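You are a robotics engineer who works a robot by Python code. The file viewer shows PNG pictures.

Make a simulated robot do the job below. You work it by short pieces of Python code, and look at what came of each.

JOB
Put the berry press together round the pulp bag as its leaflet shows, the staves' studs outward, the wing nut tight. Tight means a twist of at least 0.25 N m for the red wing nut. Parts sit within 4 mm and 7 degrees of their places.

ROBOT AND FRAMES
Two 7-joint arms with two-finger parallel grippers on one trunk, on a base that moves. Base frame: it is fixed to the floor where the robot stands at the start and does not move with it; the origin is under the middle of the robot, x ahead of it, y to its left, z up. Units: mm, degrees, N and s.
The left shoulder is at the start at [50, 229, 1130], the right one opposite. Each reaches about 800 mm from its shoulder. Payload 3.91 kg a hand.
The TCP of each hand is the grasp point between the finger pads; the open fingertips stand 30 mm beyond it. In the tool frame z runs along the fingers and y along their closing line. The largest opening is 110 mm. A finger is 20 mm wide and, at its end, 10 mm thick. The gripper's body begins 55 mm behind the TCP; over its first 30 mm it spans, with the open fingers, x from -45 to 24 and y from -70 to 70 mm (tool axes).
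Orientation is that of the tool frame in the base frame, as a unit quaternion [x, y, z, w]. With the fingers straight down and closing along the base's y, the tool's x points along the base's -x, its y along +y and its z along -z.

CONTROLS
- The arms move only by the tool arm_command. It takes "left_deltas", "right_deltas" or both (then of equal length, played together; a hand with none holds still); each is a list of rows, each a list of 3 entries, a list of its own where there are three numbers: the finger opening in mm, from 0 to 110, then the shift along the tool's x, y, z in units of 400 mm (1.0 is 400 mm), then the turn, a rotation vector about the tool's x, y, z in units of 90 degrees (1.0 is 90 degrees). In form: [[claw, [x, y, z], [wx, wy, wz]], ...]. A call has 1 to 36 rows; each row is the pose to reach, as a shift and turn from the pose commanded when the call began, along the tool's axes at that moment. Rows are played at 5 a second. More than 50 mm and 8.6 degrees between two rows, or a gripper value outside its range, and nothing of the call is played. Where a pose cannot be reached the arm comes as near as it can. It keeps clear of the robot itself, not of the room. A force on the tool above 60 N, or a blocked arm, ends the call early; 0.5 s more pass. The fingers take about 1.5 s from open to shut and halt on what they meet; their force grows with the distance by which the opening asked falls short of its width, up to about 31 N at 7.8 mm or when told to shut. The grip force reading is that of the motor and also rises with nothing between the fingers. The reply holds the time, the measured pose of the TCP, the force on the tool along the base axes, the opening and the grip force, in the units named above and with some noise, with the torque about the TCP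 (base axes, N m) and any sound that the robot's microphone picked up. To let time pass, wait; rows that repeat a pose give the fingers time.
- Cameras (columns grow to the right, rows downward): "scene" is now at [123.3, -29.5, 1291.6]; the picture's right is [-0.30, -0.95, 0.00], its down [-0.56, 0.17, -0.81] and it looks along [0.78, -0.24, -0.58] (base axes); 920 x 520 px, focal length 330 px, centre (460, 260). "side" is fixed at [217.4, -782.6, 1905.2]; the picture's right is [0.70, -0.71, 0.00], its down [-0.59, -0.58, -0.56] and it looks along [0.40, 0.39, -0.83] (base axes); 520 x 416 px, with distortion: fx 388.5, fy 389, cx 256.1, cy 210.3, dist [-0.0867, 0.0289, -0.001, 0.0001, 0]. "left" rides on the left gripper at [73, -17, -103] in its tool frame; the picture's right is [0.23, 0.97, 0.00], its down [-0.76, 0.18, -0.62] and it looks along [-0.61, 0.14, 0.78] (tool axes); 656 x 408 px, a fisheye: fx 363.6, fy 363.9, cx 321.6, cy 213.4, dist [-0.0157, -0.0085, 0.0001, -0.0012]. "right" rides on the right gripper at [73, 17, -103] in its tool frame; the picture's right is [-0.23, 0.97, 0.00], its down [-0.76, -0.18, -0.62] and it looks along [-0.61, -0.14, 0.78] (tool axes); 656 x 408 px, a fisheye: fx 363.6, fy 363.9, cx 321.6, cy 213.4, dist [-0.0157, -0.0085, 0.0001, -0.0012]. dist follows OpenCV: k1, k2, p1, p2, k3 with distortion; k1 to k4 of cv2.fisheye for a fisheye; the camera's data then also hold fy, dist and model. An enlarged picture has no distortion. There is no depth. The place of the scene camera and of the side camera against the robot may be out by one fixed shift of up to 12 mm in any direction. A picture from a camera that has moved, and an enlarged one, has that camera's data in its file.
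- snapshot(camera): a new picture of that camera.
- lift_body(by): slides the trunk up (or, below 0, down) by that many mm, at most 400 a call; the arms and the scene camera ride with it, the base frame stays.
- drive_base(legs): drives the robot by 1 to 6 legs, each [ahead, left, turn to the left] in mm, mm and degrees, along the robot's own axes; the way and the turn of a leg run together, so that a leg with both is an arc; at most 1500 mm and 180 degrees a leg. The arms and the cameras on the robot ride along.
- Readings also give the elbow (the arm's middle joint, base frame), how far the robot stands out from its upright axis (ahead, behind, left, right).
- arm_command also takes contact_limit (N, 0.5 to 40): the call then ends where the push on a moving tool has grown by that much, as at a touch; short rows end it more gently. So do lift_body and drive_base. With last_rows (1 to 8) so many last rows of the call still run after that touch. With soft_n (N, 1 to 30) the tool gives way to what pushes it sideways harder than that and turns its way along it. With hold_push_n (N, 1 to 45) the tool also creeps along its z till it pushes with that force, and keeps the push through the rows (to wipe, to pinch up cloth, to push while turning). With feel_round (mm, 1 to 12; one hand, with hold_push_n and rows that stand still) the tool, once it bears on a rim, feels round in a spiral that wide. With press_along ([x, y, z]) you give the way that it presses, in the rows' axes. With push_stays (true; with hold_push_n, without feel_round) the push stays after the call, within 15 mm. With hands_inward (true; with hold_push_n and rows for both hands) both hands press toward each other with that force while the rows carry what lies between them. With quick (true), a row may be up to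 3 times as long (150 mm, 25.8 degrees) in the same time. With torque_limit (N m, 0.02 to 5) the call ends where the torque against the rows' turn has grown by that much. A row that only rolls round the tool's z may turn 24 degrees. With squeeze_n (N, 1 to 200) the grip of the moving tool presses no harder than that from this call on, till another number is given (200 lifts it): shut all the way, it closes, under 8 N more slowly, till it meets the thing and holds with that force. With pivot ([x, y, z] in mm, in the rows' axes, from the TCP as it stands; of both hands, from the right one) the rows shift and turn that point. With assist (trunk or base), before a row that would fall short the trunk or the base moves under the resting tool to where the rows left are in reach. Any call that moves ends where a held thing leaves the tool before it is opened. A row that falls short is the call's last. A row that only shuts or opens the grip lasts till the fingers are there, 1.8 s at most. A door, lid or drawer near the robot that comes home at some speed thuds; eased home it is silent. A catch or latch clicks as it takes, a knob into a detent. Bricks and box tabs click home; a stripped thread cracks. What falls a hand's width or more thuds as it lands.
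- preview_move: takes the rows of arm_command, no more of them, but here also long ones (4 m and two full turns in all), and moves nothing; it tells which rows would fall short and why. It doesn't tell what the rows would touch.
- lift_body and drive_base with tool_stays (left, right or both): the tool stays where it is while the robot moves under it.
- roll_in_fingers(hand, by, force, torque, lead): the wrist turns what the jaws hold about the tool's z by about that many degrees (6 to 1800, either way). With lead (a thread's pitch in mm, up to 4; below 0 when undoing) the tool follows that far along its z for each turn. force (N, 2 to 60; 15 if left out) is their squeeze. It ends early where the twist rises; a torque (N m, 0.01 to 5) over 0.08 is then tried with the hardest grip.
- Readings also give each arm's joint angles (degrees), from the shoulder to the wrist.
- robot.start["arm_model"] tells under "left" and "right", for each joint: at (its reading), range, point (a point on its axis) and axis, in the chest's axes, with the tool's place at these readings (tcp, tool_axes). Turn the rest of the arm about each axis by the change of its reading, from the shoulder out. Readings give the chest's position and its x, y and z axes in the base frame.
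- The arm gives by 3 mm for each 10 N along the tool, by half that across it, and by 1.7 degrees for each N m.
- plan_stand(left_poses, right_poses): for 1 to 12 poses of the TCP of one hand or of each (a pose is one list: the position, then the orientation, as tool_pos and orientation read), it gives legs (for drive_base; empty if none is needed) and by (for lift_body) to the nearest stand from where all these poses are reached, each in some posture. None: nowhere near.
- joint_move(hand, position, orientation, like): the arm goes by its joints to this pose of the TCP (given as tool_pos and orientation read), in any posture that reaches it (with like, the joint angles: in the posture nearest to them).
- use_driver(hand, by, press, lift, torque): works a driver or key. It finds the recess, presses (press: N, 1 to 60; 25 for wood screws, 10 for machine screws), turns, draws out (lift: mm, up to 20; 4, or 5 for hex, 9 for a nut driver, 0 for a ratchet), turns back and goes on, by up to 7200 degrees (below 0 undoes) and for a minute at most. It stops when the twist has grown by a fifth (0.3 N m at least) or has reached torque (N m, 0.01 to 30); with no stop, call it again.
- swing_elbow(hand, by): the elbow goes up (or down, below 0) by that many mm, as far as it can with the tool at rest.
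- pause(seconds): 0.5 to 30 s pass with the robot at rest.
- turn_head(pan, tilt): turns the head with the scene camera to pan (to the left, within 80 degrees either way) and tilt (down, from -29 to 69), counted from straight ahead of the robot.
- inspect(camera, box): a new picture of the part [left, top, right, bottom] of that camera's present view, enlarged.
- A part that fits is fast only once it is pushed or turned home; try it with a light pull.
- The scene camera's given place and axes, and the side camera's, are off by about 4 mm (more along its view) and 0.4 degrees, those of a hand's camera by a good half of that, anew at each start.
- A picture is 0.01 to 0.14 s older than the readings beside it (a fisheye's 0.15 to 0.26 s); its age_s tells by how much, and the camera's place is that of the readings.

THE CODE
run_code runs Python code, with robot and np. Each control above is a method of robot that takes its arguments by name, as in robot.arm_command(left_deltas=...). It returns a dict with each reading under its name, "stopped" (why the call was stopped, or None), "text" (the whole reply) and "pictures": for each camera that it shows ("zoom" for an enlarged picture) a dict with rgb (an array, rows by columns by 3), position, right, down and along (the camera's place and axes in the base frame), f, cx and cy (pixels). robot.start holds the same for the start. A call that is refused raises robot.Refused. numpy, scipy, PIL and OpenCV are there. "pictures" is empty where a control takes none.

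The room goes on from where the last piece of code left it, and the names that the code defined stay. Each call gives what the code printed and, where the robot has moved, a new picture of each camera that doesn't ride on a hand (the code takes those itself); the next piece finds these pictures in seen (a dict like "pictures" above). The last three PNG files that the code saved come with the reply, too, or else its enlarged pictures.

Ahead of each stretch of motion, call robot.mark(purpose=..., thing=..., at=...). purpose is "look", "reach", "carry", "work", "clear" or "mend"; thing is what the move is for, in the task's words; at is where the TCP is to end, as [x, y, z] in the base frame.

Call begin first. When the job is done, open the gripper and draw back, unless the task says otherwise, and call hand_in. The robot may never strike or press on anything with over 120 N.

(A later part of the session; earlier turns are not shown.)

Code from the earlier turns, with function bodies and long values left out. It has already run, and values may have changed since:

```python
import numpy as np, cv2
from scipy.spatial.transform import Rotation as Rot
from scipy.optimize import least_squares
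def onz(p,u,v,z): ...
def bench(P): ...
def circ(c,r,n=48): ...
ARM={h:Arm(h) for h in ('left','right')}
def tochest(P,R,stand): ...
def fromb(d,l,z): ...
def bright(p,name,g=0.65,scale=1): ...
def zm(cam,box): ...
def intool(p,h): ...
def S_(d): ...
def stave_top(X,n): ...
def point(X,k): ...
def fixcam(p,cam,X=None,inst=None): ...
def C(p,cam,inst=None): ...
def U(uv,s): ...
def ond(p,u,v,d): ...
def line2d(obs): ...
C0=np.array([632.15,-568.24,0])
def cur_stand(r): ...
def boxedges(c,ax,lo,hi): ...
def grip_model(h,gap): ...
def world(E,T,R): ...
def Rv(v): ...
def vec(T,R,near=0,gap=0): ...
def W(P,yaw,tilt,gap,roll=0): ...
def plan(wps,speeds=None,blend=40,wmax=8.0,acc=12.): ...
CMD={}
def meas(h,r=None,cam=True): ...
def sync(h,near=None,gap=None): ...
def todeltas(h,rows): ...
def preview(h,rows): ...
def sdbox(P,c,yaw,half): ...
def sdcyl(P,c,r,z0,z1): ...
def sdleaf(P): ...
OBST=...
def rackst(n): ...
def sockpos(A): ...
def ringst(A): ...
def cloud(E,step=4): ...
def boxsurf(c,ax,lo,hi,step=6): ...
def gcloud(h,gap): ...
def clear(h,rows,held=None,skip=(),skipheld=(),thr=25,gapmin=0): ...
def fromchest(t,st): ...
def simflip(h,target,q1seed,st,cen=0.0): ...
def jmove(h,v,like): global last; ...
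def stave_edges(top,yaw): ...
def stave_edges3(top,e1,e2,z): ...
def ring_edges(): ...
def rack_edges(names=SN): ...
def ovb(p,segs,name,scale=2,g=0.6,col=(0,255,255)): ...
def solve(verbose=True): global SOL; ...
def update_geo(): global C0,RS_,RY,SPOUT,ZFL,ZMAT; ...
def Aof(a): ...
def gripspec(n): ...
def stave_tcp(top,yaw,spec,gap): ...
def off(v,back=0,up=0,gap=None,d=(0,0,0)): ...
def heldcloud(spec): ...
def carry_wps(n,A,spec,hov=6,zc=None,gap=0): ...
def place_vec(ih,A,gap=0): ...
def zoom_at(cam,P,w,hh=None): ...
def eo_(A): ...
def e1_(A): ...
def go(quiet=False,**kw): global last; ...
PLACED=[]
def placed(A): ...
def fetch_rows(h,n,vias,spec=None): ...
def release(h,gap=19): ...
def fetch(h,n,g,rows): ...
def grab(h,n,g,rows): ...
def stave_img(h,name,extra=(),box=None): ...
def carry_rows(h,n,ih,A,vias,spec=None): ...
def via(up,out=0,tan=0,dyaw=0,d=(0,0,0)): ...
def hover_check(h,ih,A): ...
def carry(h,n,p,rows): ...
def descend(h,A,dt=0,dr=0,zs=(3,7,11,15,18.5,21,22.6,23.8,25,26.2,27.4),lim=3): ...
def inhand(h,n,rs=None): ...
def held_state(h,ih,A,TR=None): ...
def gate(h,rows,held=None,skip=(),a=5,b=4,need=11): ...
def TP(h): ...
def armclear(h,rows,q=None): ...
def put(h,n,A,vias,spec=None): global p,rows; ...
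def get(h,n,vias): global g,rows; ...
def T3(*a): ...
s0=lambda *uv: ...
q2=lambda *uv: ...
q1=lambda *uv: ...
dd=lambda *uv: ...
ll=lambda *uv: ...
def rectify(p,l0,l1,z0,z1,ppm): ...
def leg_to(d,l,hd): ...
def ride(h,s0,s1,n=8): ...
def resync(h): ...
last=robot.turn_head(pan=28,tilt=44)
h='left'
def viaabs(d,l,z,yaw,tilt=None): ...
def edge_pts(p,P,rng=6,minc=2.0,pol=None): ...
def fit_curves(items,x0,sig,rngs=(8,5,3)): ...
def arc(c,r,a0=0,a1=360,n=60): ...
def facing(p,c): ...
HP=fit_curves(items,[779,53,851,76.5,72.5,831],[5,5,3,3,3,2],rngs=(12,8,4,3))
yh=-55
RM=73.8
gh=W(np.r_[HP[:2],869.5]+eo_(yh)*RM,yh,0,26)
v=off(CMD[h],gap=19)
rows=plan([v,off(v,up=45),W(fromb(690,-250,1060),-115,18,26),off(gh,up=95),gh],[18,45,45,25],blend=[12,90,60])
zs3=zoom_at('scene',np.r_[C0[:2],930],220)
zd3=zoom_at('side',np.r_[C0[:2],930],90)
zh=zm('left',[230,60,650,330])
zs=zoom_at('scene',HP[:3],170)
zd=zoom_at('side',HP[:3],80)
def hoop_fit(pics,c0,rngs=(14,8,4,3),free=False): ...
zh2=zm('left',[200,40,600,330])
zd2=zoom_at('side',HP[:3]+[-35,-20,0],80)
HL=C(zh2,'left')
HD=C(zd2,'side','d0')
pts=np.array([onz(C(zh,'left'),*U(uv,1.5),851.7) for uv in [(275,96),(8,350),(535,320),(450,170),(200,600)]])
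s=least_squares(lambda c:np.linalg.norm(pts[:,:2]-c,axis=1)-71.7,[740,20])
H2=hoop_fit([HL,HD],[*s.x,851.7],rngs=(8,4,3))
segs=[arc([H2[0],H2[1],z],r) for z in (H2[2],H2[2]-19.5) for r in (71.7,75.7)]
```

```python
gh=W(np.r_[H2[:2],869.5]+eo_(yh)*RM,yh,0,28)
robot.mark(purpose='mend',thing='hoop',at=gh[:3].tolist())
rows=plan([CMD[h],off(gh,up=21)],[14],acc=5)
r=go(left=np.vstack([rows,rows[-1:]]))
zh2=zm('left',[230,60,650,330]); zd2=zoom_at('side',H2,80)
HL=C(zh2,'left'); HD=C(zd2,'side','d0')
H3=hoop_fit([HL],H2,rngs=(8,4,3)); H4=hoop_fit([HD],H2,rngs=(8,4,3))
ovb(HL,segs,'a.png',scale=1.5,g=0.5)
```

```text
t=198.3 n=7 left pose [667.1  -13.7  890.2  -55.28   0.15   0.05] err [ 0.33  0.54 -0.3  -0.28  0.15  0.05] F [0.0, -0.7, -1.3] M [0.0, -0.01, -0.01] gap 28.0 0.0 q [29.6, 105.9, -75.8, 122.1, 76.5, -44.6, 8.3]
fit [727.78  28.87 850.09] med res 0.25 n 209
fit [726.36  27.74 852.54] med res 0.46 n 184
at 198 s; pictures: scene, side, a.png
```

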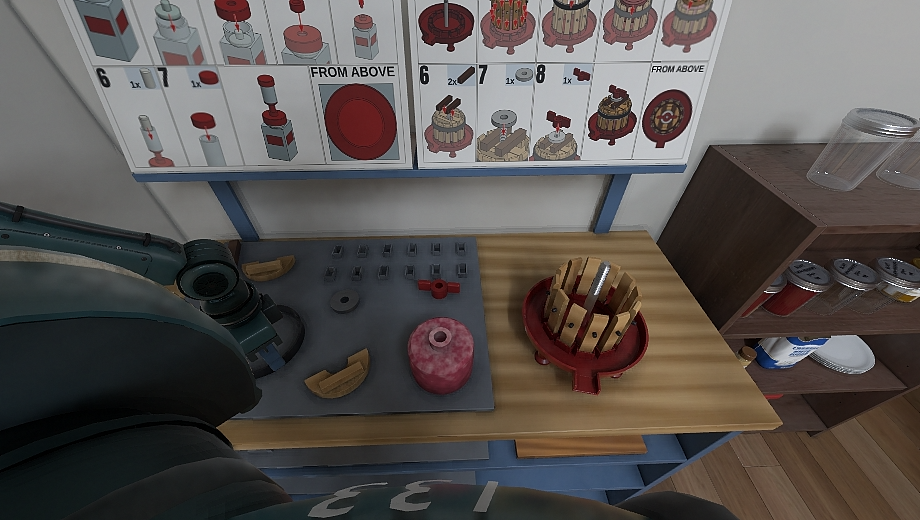

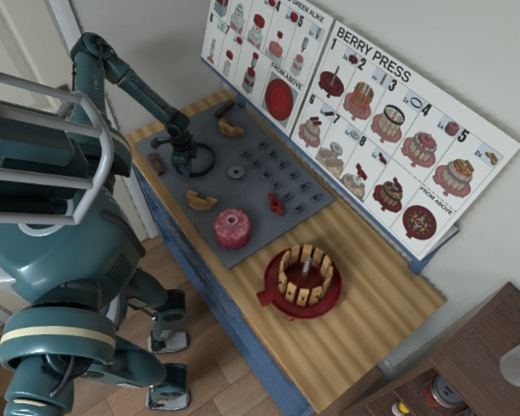

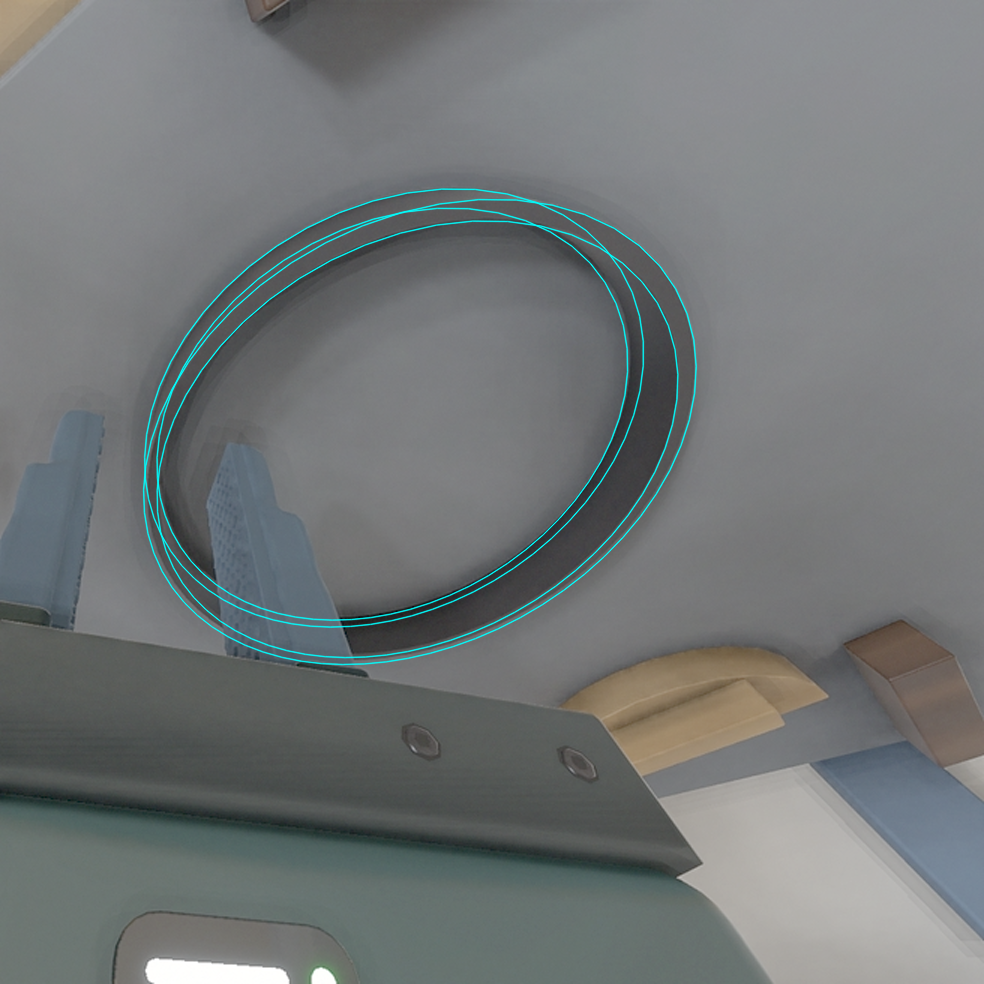

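```python
gh=W(np.r_[727.6,28.6,868.7]+eo_(yh)*RM,yh,0,28)
robot.mark(purpose='reach',thing='hoop',at=gh[:3].tolist())
r=go(left=[off(gh,up=z) for z in (17,12,7,3,0)],contact_limit=4)
if not r['stopped']:
    r=go(left=[off(gh,gap=0)])
    robot.mark(purpose='carry',thing='hoop',at=(np.r_[C0[:2],1003]+eo_(-98)*RM).tolist())
    r=go(left=[off(gh,up=z,gap=0) for z in (3,9,18,28,36,40,40)])
    zh2=zm('left',[230,60,650,330]); zd2=zoom_at('side',H2+[0,0,40],80)
    T,R=TP(h)
    def hoop_in_hand(x,r,dz,a0=0,a1=360):
        # x: tangential, radial, down offsets of top centre in tool frame; sag, pitch
        P=arc([0,0,dz],r,a0,a1)+[0,RM,0]
        return (Rot.from_euler('xy',x[3:5],degrees=True).apply(P)+x[:3])
    x0=np.array([0,0,18.,0,0]); sg=[hoop_in_hand(x0,r_,dz) for r_ in (71.7,75.7) for dz in (0,19.5)]
    HLt=C(intool(zh2,'left'),'left'); ovb(HLt,sg,'a.png',scale=1.5,g=0.5); ovb(C(zd2,'side','d0'),world(sg,T,R),'b.png',scale=2,g=0.5)
```

```text
t=199.7 n=5 left pose [666.9  -12.3  867.4  -55.28   0.15   0.05] err [-0.25  1.43 -1.3  -0.28  0.15  0.05] F [-0.2, -0.4, -0.9] M [0.0, 0.01, 0.03] gap 28.0 0.0 q [28.2, 102.9, -77.3, 119.7, 73.5, -42.6, 9.9]
t=200.5 n=1 left pose [666.9  -12.4  867.4  -55.38   0.15   0.05] err [-0.25  1.33 -1.3  -0.38  0.15  0.05] F [-0.3, -0.5, -0.6] M [0.01, 0.0, -0.04] gap 3.9 30.8 q [28.2, 102.9, -77.3, 119.7, 73.5, -42.6, 9.8]
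t=202.4 n=7 left pose [667.8  -14.2  908.9  -55.18   0.05  -0.15] err [ 0.65 -0.47  0.2  -0.18  0.05 -0.15] F [-0.4, 0.6, -2.2] M [-0.09, 0.14, -0.02] gap 3.9 30.9 q [31.8, 108.7, -75.0, 124.2, 79.1, -46.9, 6.7]
at 202 s; pictures: scene, side, a.png, b.png
```

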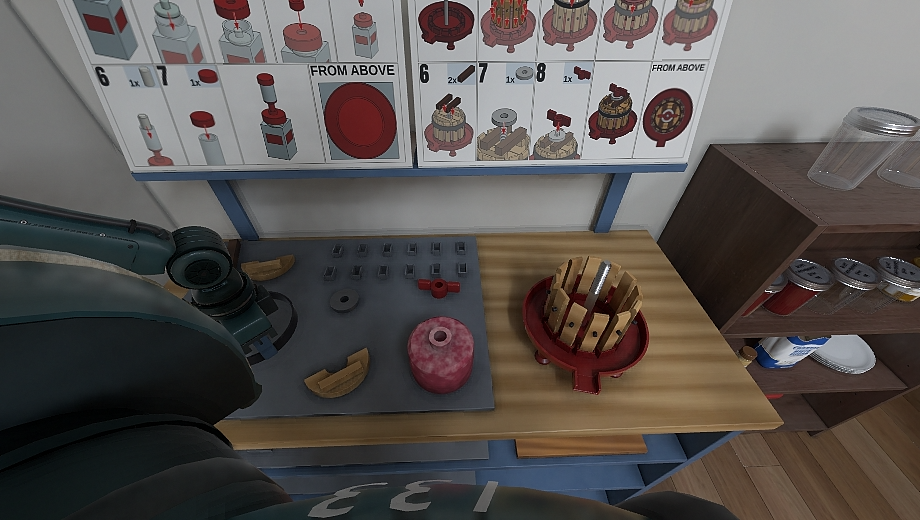

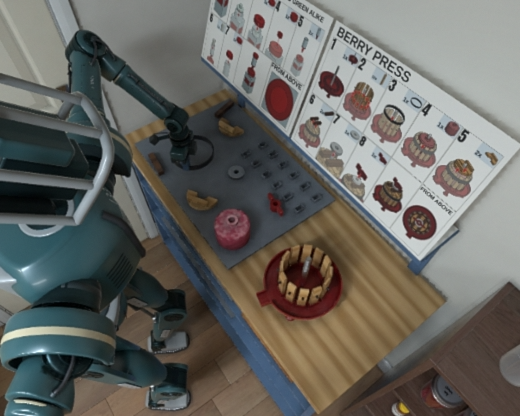

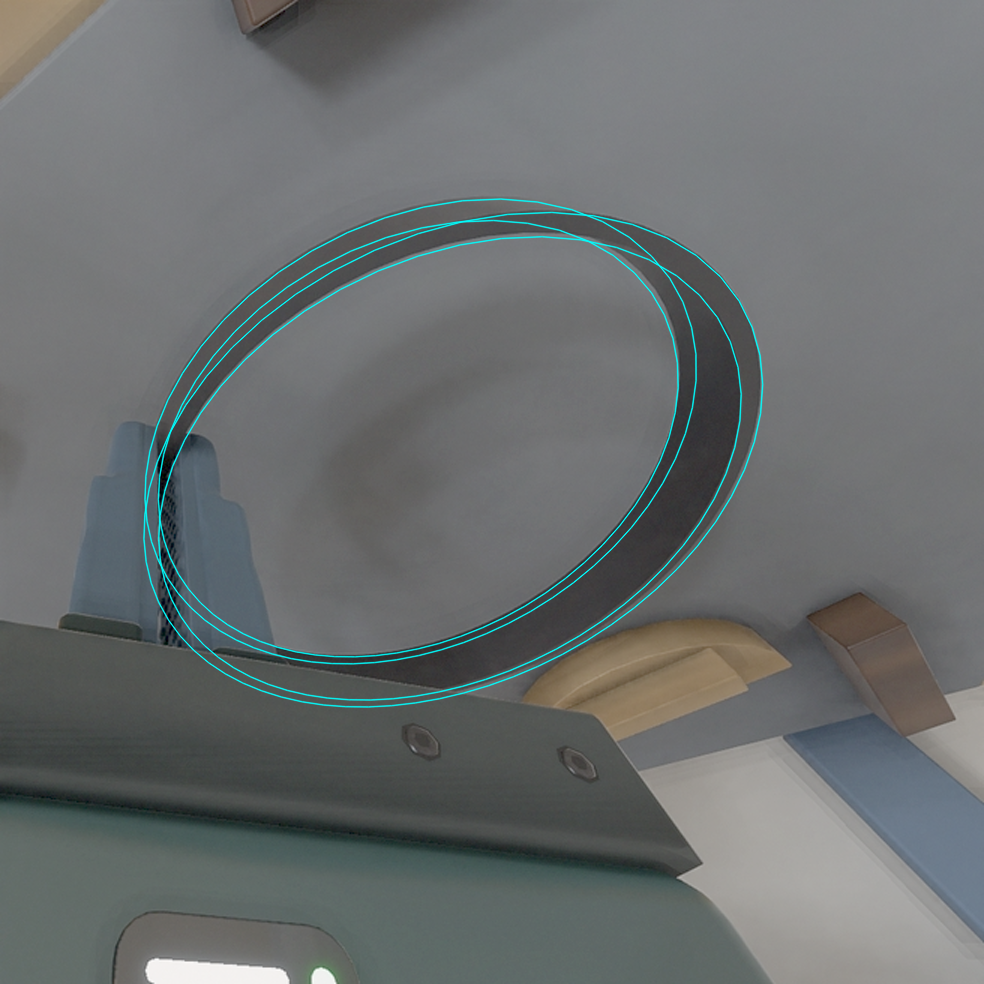

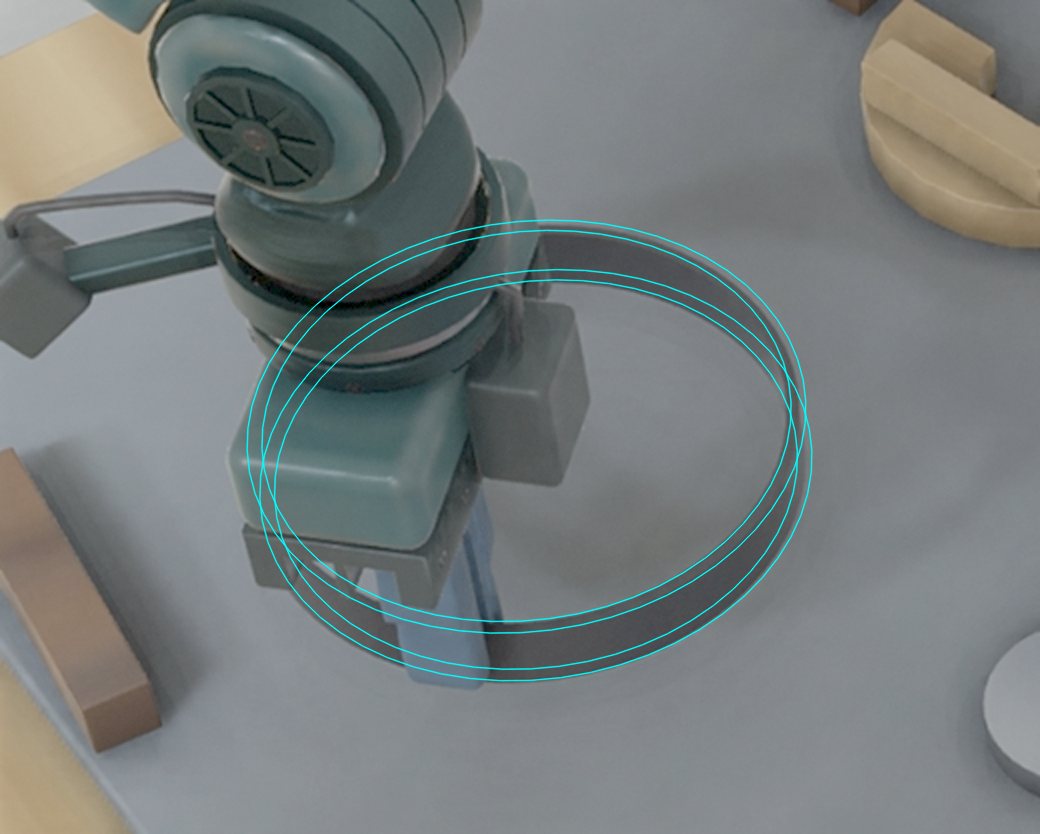

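```python
def hoop_items(pic,T=None,R=None):
    # silhouette arcs as seen from the picture's place, in the tool frame
    pos=np.array(pic['position']); pos=pos if T is None else R.T@(pos-T)
    a=np.degrees(np.arctan2(pos[1]-RM,pos[0])); w=(lambda P:P) if T is None else (lambda P:T+P@R.T)
    return [(pic,lambda x:w(hoop_in_hand(x,75.7,0,a+105,a+255))),(pic,lambda x:w(hoop_in_hand(x,71.7,0,a-60,a+60))),(pic,lambda x:w(hoop_in_hand(x,75.7,19.6,a-40,a+40))),(pic,lambda x:w(hoop_in_hand(x,71.7,19.6,a+100,a+235)))]
xh=fit_curves(hoop_items(HLt),[0,0,18,0,0],[2,1,1.5,2,2],rngs=(6,4,3))
xh2=fit_curves(hoop_items(HLt)+hoop_items(C(zd2,'side','d0'),T,R),[0,0,18,0,0],[2,1,1.5,2,2],rngs=(6,4,3))
hc=np.vstack([hoop_in_hand(xh,r_,dz) for r_ in (71.7,75.7) for dz in (0,10,19.6)])
ph=W([0,0,0],-98,0,0); cen=hoop_in_hand(xh,0,19.6)[0]; ph[:3]=np.r_[C0[:2],971.5]-Rv(ph)@cen; print(cen,ph)
rows=plan([CMD[h],W(fromb(690,20,1040),-65,0,0),W(fromb(660,-250,1085),-88,0,0),off(ph,up=80),off(ph,up=7)],[24,34,34,16],blend=[70,80,30],acc=5,wmax=5)
print(armclear(h,rows)); gate(h,rows,hc,[],3,6)
```

```text
fit [ 0.45 -0.15 18.25  0.26 -0.05] med res 0.25 n 213
fit [ 0.52 -0.21 17.97  0.38 -0.1 ] med res 0.48 n 392
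[ 0.44 73.56 38.19] [ 558.61 -557.78 1009.69  -98.      0.      0.      0.  ]
({}, 0, array([ 77.,   7., -77.,  78.,  75., -98.,  10.]), array([ 666., -164., 1168.]))
gate True 28 {'held:r157': (7.7, 27.0), 'held:r127': (7.6, 27.0), 'held:r97': (7.5, 27.0), 'held:r67': (7.5, 27.0), 'held:r37': (7.6, 27.0), 'held:r7': (7.8, 27.0), 'held:r-23': (8.0, 27.0), 'held:r-173': (7.8, 27.0), 'held:r-53': (8.1, 27.0), 'held:r-83': (8.2, 27.0), 'held:r-113': (8.1, 27.0), 'held:r-143': (8.0, 27.0), 'r-83': (16.0, 27.0), 'r-113': (16.0, 27.0)} mid {} every row is in reach
at 202 s; pictures: scene, side
```

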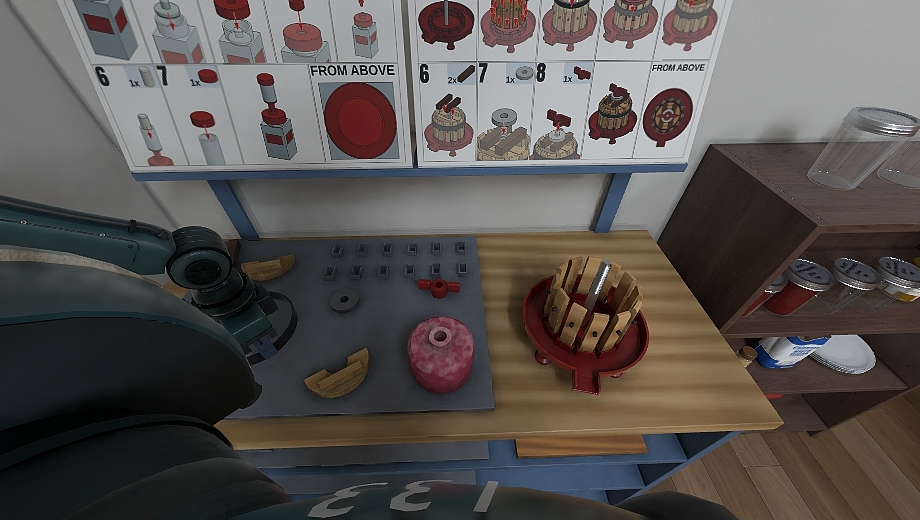

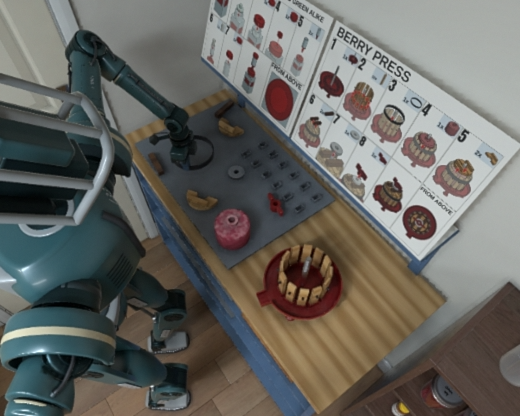

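```python
def qpath(h,rows,every=2):
    st=cur_stand(last); q=np.array(last[h+'_joint angles']); qp=q.copy()
    for i,v in enumerate(rows):
        q,e=ARM[h].ik(*tochest(v[:3],Rv(v),st),q,it=7,cen=0.02)
        if i%every==0: print(i,bench(v[:3]).round(),v[3:5].round(),q.round(),'dq',np.abs(q-qp).max().round(),round(e,1))
        qp=q.copy()
qpath(h,rows)
rows=plan([CMD[h],W(fromb(720,10,985),-62,0,0),W(fromb(690,-230,1075),-85,0,0),off(ph,up=78),off(ph,up=7)],[24,34,34,16],blend=[70,80,30],acc=5,wmax=5)
qpath(h,rows); gate(h,rows,hc,[],3,6)
```

```text
0 [662.  92. 913.] [-55.   0.] [ 32. 109. -74. 125.  80. -48.   6.] dq 1.0 0.0
2 [666.  80. 933.] [-57.   0.] [ 33. 110. -71. 126.  83. -52.   5.] dq 2.0 0.0
4 [674.  60. 969.] [-60.   0.] [ 36. 110. -64. 129.  87. -59.   3.] dq 4.0 0.0
6 [ 682.   33. 1009.] [-63.   0.] [ 39. 108. -55. 130.  92. -69.   2.] dq 5.0 0.0
8 [ 685.  -14. 1042.] [-68.   0.] [ 40.  99. -45. 131.  93. -83.   6.] dq 7.0 0.0
10 [ 679.  -78. 1056.] [-73.   0.] [  44.   80.  -38.  131.   89. -100.   14.] dq 11.0 0.0
12 [ 672. -144. 1067.] [-79.   0.] [  53.   61.  -42.  128.   85. -112.   19.] dq 9.0 0.0
14 [ 665. -210. 1078.] [-84.   0.] [  62.   48.  -50.  123.   84. -115.   22.] dq 6.0 1.2
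16 [ 658. -277. 1084.] [-89.   0.] [  69.   36.  -57.  114.   82. -115.   22.] dq 6.0 0.0
18 [ 652. -344. 1087.] [-92.   0.] [  74.   25.  -63.  103.   80. -113.   20.] dq 6.0 0.0
20 [ 646. -410. 1089.] [-96.   0.] [  79.   14.  -67.   90.   78. -110.   15.] dq 7.0 0.0
22 [ 641. -456. 1078.] [-98.   0.] [  81.    6.  -71.   79.   77. -106.   11.] dq 5.0 0.0
24 [ 641. -461. 1045.] [-98.   0.] [  79.    6.  -74.   78.   75. -102.   10.] dq 2.0 0.0
26 [ 641. -461. 1021.] [-98.   0.] [ 77.   7. -76.  78.  75. -99.  10.] dq 1.0 0.0
0 [663.  91. 911.] [-55.   0.] [ 32. 109. -74. 124.  80. -48.   6.] dq 1.0 0.0
2 [674.  75. 926.] [-57.   0.] [ 33. 107. -70. 125.  82. -53.   6.] dq 3.0 0.0
4 [694.  47. 951.] [-59.   0.] [ 36. 104. -63. 124.  84. -62.   5.] dq 5.0 0.0
6 [710.   6. 980.] [-63.   0.] [ 39.  97. -55. 124.  85. -74.   6.] dq 6.0 0.0
8 [ 712.  -50. 1007.] [-68.   0.] [ 43.  85. -49. 124.  84. -88.  10.] dq 7.0 0.0
10 [ 705. -113. 1031.] [-74.   0.] [  50.   70.  -47.  124.   82. -101.   14.] dq 7.0 0.0
12 [ 697. -176. 1054.] [-80.   0.] [  59.   56.  -50.  121.   81. -109.   17.] dq 7.0 0.0
14 [ 686. -241. 1071.] [-85.   0.] [  66.   44.  -55.  115.   81. -113.   18.] dq 6.0 0.0
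16 [ 674. -307. 1079.] [-89.   0.] [  72.   32.  -60.  106.   80. -113.   19.] dq 6.0 0.0
18 [ 660. -373. 1083.] [-93.   0.] [  76.   21.  -65.   96.   78. -111.   17.] dq 6.0 0.0
20 [ 647. -433. 1086.] [-96.   0.] [  80.   10.  -69.   84.   78. -108.   13.] dq 6.0 0.0
22 [ 641. -461. 1061.] [-98.   0.] [  80.    6.  -72.   78.   76. -104.   10.] dq 2.0 0.0
24 [ 641. -461. 1031.] [-98.   0.] [  77.    6.  -75.   78.   75. -100.   10.] dq 2.0 0.0
26 [ 641. -461. 1017.] [-98.   0.] [ 77.   7. -76.  78.  74. -99.  10.] dq 1.0 0.0
gate True 27 {'held:r157': (7.7, 26.0), 'held:r127': (7.6, 26.0), 'held:r97': (7.5, 26.0), 'held:r67': (7.5, 26.0), 'held:r37': (7.6, 26.0), 'held:r7': (7.8, 26.0), 'held:r-23': (8.0, 26.0), 'held:r-173': (7.8, 26.0), 'held:r-53': (8.1, 26.0), 'held:r-83': (8.2, 26.0), 'held:r-113': (8.1, 26.0), 'held:r-143': (8.0, 26.0), 'r-83': (16.0, 26.0), 'r-113': (16.0, 26.0)} mid {'held:rod': (26.7, 15.5)} every row is in reach
at 202 s; pictures: scene, side
```

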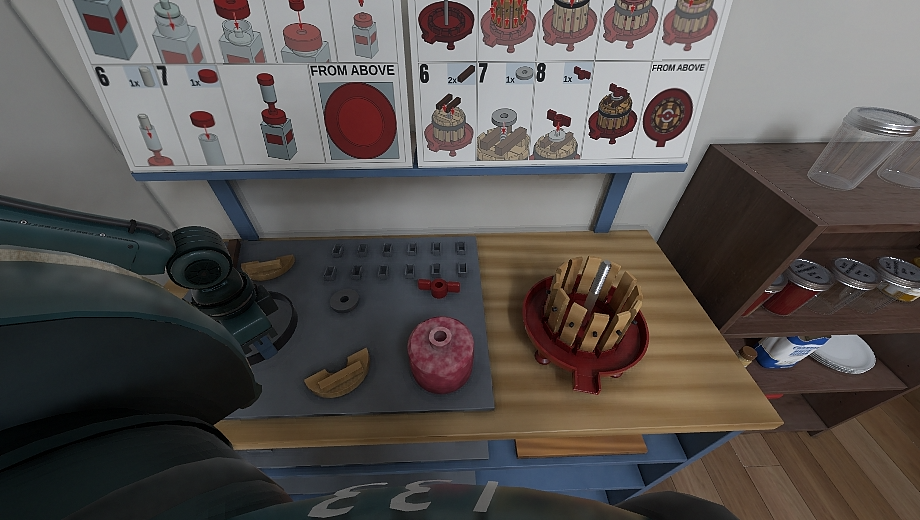

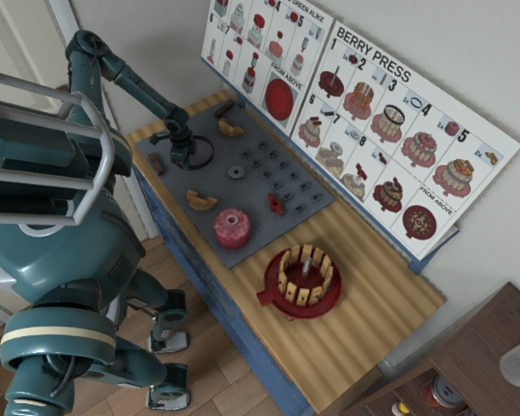

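```python
w3=off(ph,up=84); w3[4]=5
rows=plan([CMD[h],W(fromb(715,10,985),-62,4,0),W(fromb(690,-230,1078),-85,11,0),w3,off(ph,up=30),off(ph,up=7)],[24,34,34,22,10],blend=[70,80,30,10],acc=5,wmax=5)
print(armclear(h,rows))
if gate(h,rows,hc,[],3,7,need=15):
    r=go(left=np.vstack([rows,rows[-1:]]))
    zh2=zm('left',[230,60,650,330]); zd2=zoom_at('side',np.r_[C0[:2],960],95); zs2=zoom_at('scene',np.r_[C0[:2],960],200)
    T,R=TP(h); HLt=C(intool(zh2,'left'),'left')
    xh=fit_curves(hoop_items(HLt),xh,[1,1,1,1,1],rngs=(4,3))
    sg=[hoop_in_hand(xh,r_,dz) for r_ in (71.7,75.7) for dz in (0,19.6)]
    print('hoop bottom centre rel ring',T+R@hoop_in_hand(xh,0,19.6)[0]-np.r_[C0[:2],971.5])
    tops=sum([stave_edges(sockpos(a),a)[4:6] for a in PLACED],[])
    ovb(C(zh2,'left'),tops+[circ(point(SOL,'rod'),5)],'a.png',scale=1.6,g=0.6); ovb(C(zd2,'side','d0'),world(sg,T,R)+tops,'b.png',scale=2); ovb(C(zs2,'scene'),world(sg,T,R)+tops,'c.png',scale=1.3)
```

```text
({}, 9, array([ 76.,   7., -76.,  78.,  74., -99.,  10.]), array([ 665., -164., 1166.]))
gate True 27 {'held:r157': (7.7, 26.0), 'held:r127': (7.6, 26.0), 'held:r97': (7.5, 26.0), 'held:r67': (7.5, 26.0), 'held:r37': (7.6, 26.0), 'held:r7': (7.8, 26.0), 'held:r-23': (8.0, 26.0), 'held:r-173': (7.8, 26.0), 'held:r-53': (8.1, 26.0), 'held:r-83': (8.2, 26.0), 'held:r-113': (8.1, 26.0), 'held:r-143': (8.0, 26.0), 'r-83': (16.0, 26.0), 'r-113': (16.0, 26.0)} mid {} every row is in reach
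t=208.3 n=28 left pose [ 558.2  -558.4  1016.5   -98.19    0.17    0.15] err [-0.41 -0.62 -0.19 -0.19  0.17  0.15] F [0.1, 0.3, -1.6] M [0.01, 0.16, 0.05] gap 3.9 31.3 q [77.0, 6.9, -77.2, 77.7, 75.0, -97.7, 9.5]
fit [ 0.63 -0.05 18.    0.6  -0.11] med res 0.31 n 210
hoop bottom centre rel ring [-0.08 -0.54  6.57]
at 208 s; pictures: scene, side, a.png, b.png, c.png
```

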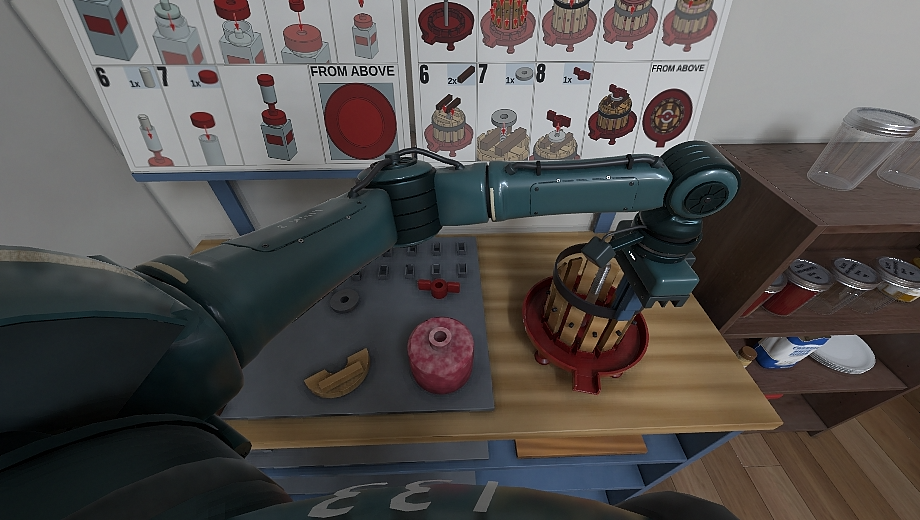

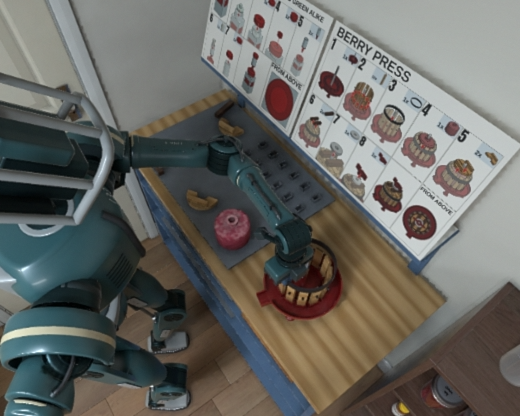

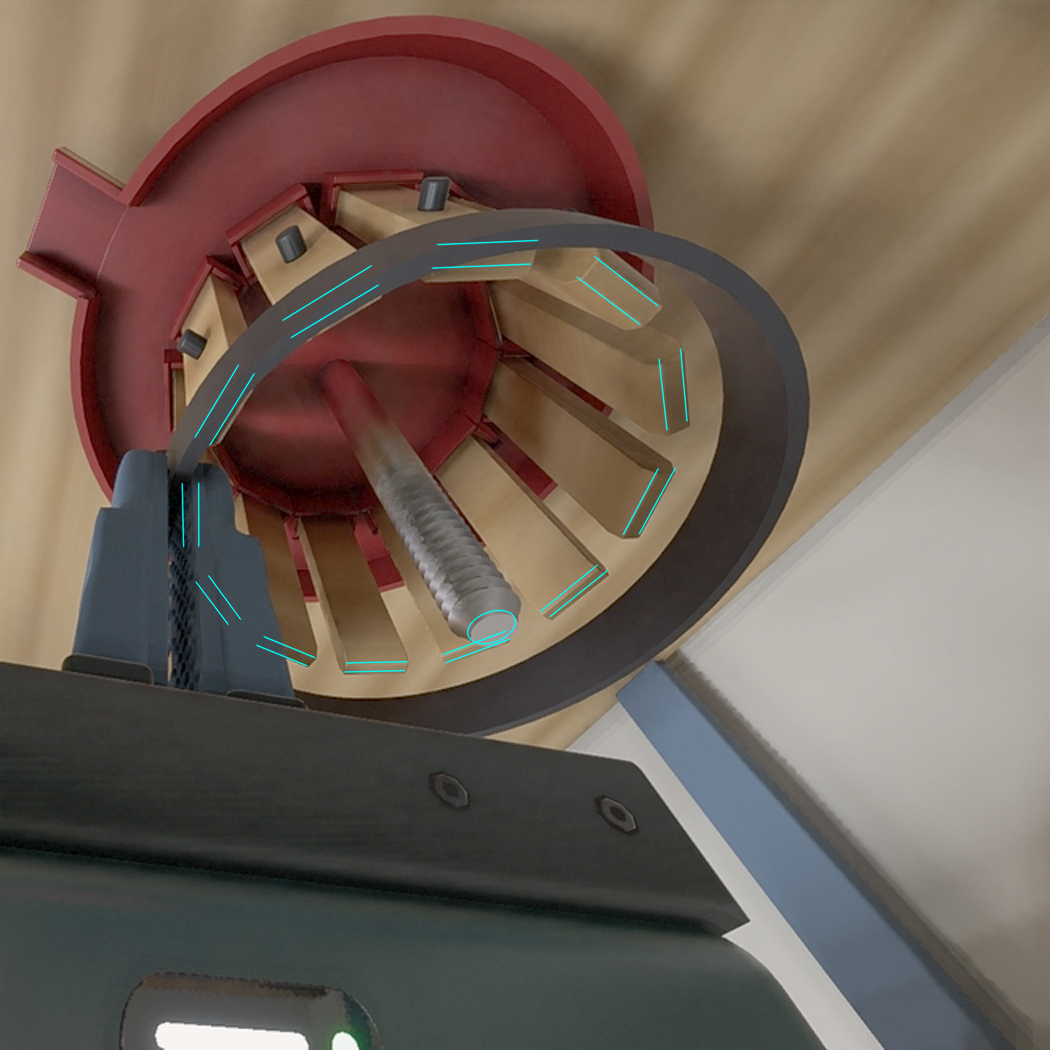

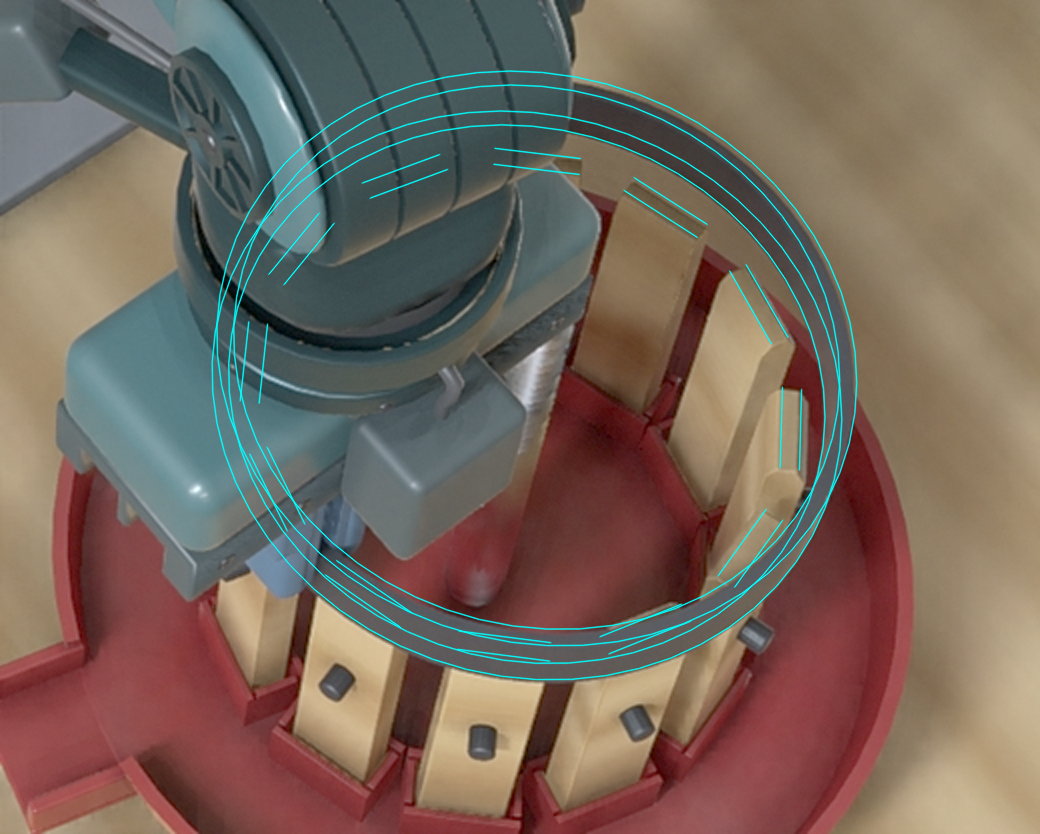

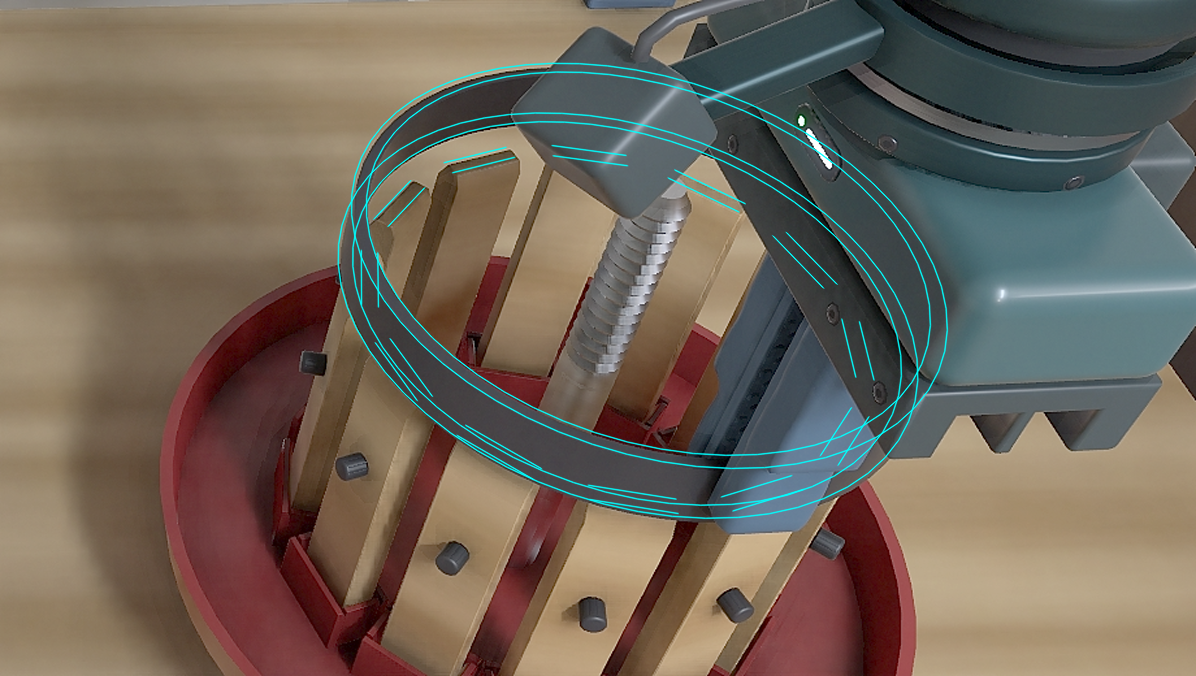

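```python
v0=CMD[h].copy()
r=go(left=[off(v0,up=-z,d=(0,0.3,0)) for z in (3,6,8.5,10.5,12.2,13.6,14.7,14.7)],contact_limit=3)
zh2=zm('left',[230,60,650,330]); zd2=zoom_at('side',np.r_[C0[:2],960],95); zs2=zoom_at('scene',np.r_[C0[:2],960],200)
HLt=C(intool(zh2,'left'),'left'); fit_curves(hoop_items(HLt),xh,[1,1,1,1,1],rngs=(4,3))
bright(zh2,'a.png',scale=1.5); bright(zd2,'b.png',scale=2); bright(zs2,'c.png',scale=1.3)
```

```text
t=210.1 n=8 left pose [ 558.9  -558.5  1002.3   -98.19    0.17    0.15] err [ 0.29 -1.02  0.31 -0.19  0.17  0.15] F [0.2, 0.3, -1.4] M [0.0, 0.12, 0.0] gap 3.9 30.5 q [75.7, 7.0, -78.0, 77.3, 73.9, -96.4, 9.2]
fit [ 0.57 -0.1  18.09  0.6  -0.12] med res 0.31 n 192
at 210 s; pictures: scene, side, a.png, b.png, c.png
```

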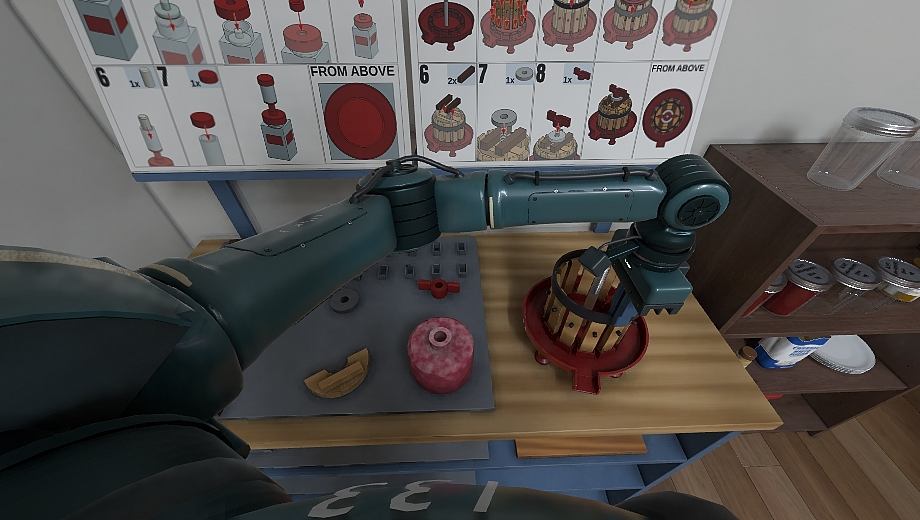

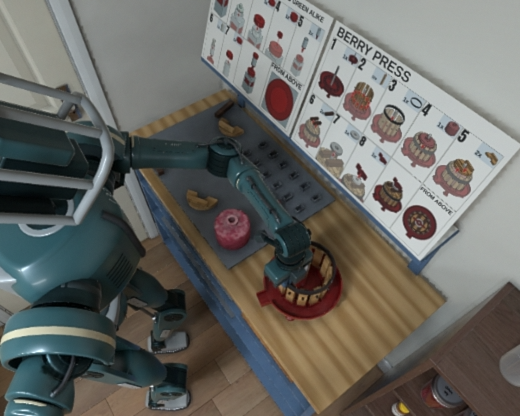

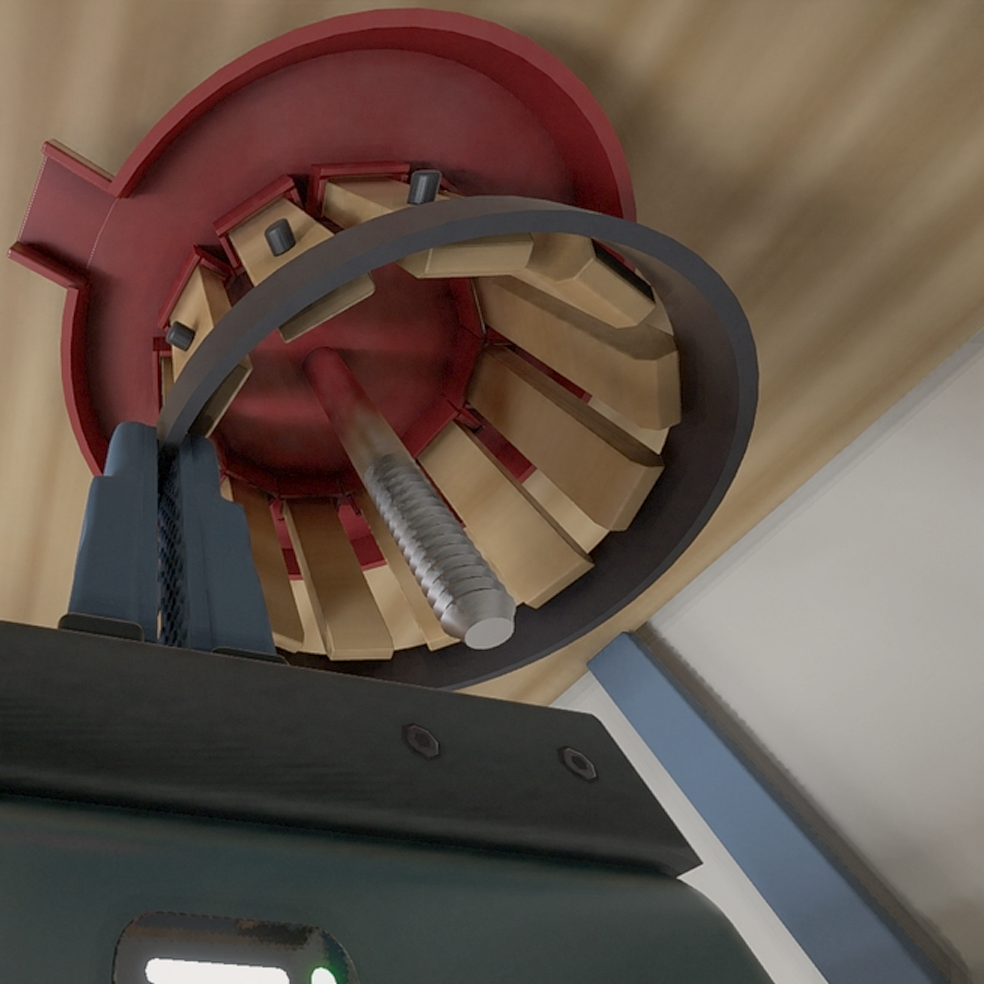

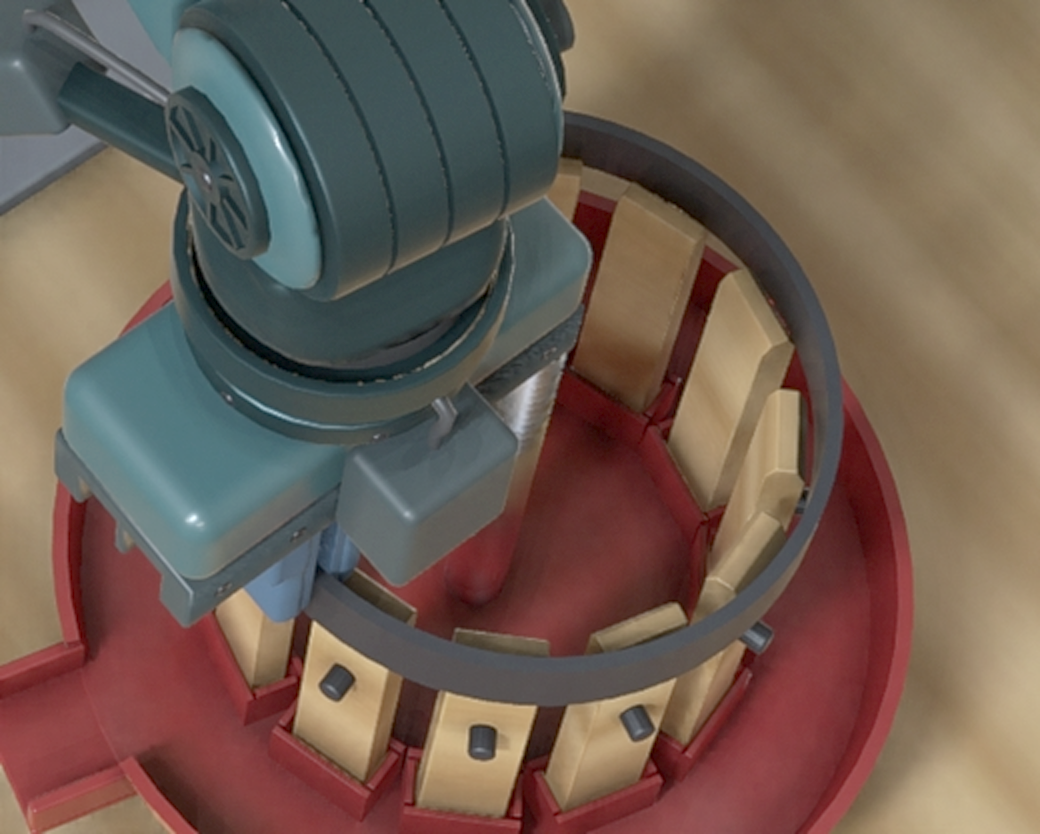

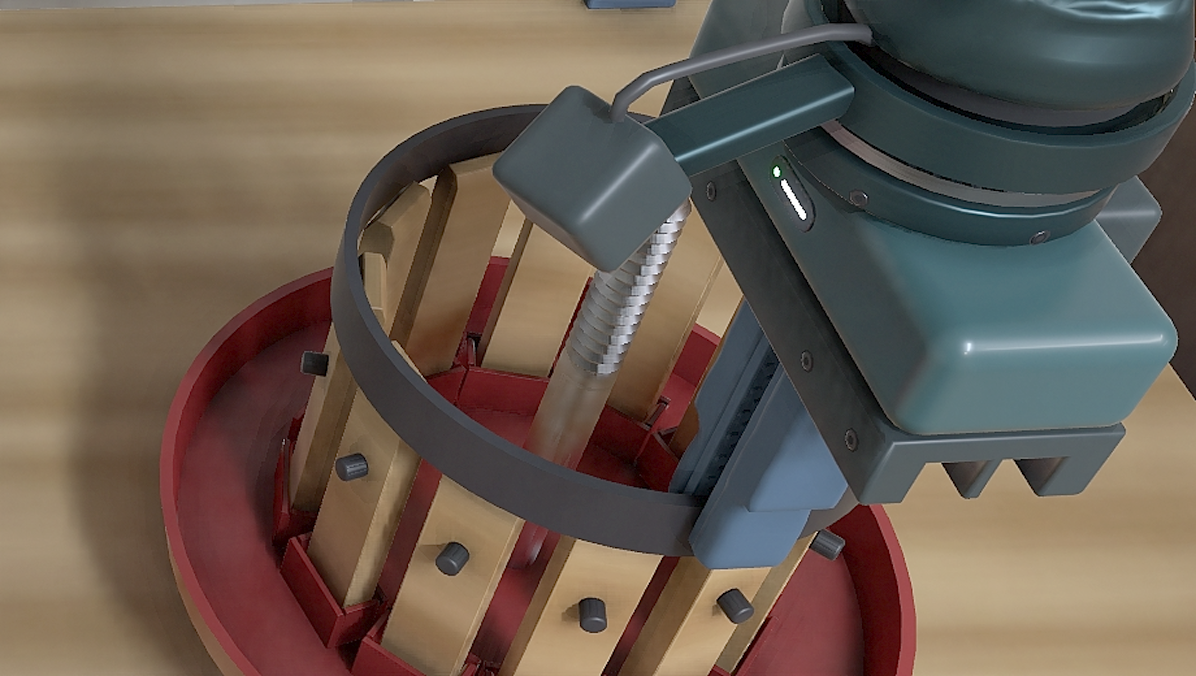

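```python
robot.mark(purpose='clear',thing='hoop',at=CMD[h][:3].tolist())
r=go(left=[off(CMD[h],gap=22),off(CMD[h],gap=22,up=3)])
zh2=zm('left',[230,60,650,330]); zd2=zoom_at('side',np.r_[C0[:2],940],95); zs2=zoom_at('scene',np.r_[C0[:2],940],200)
hs=[arc(np.r_[C0[:2],z],r_) for z,r_ in ((936.5,75.7),(956.3,75.7))]
ovb(C(zh2,'left'),hs,'a.png',scale=1.5); ovb(C(zd2,'side','d0'),hs,'b.png',scale=2); ovb(C(zs2,'scene'),hs,'c.png',scale=1.3)
```

```text
t=211.4 n=2 left pose [ 557.8  -558.   1004.9   -98.19   -0.24    0.1 ] err [-0.81 -0.52 -0.09 -0.19 -0.24  0.1 ] F [-0.1, 0.3, 0.4] M [0.0, -0.04, -0.01] gap 21.7 0.1 q [76.4, 6.8, -78.4, 77.1, 74.7, -96.7, 9.4]
at 211 s; pictures: scene, side, a.png, b.png, c.png
```

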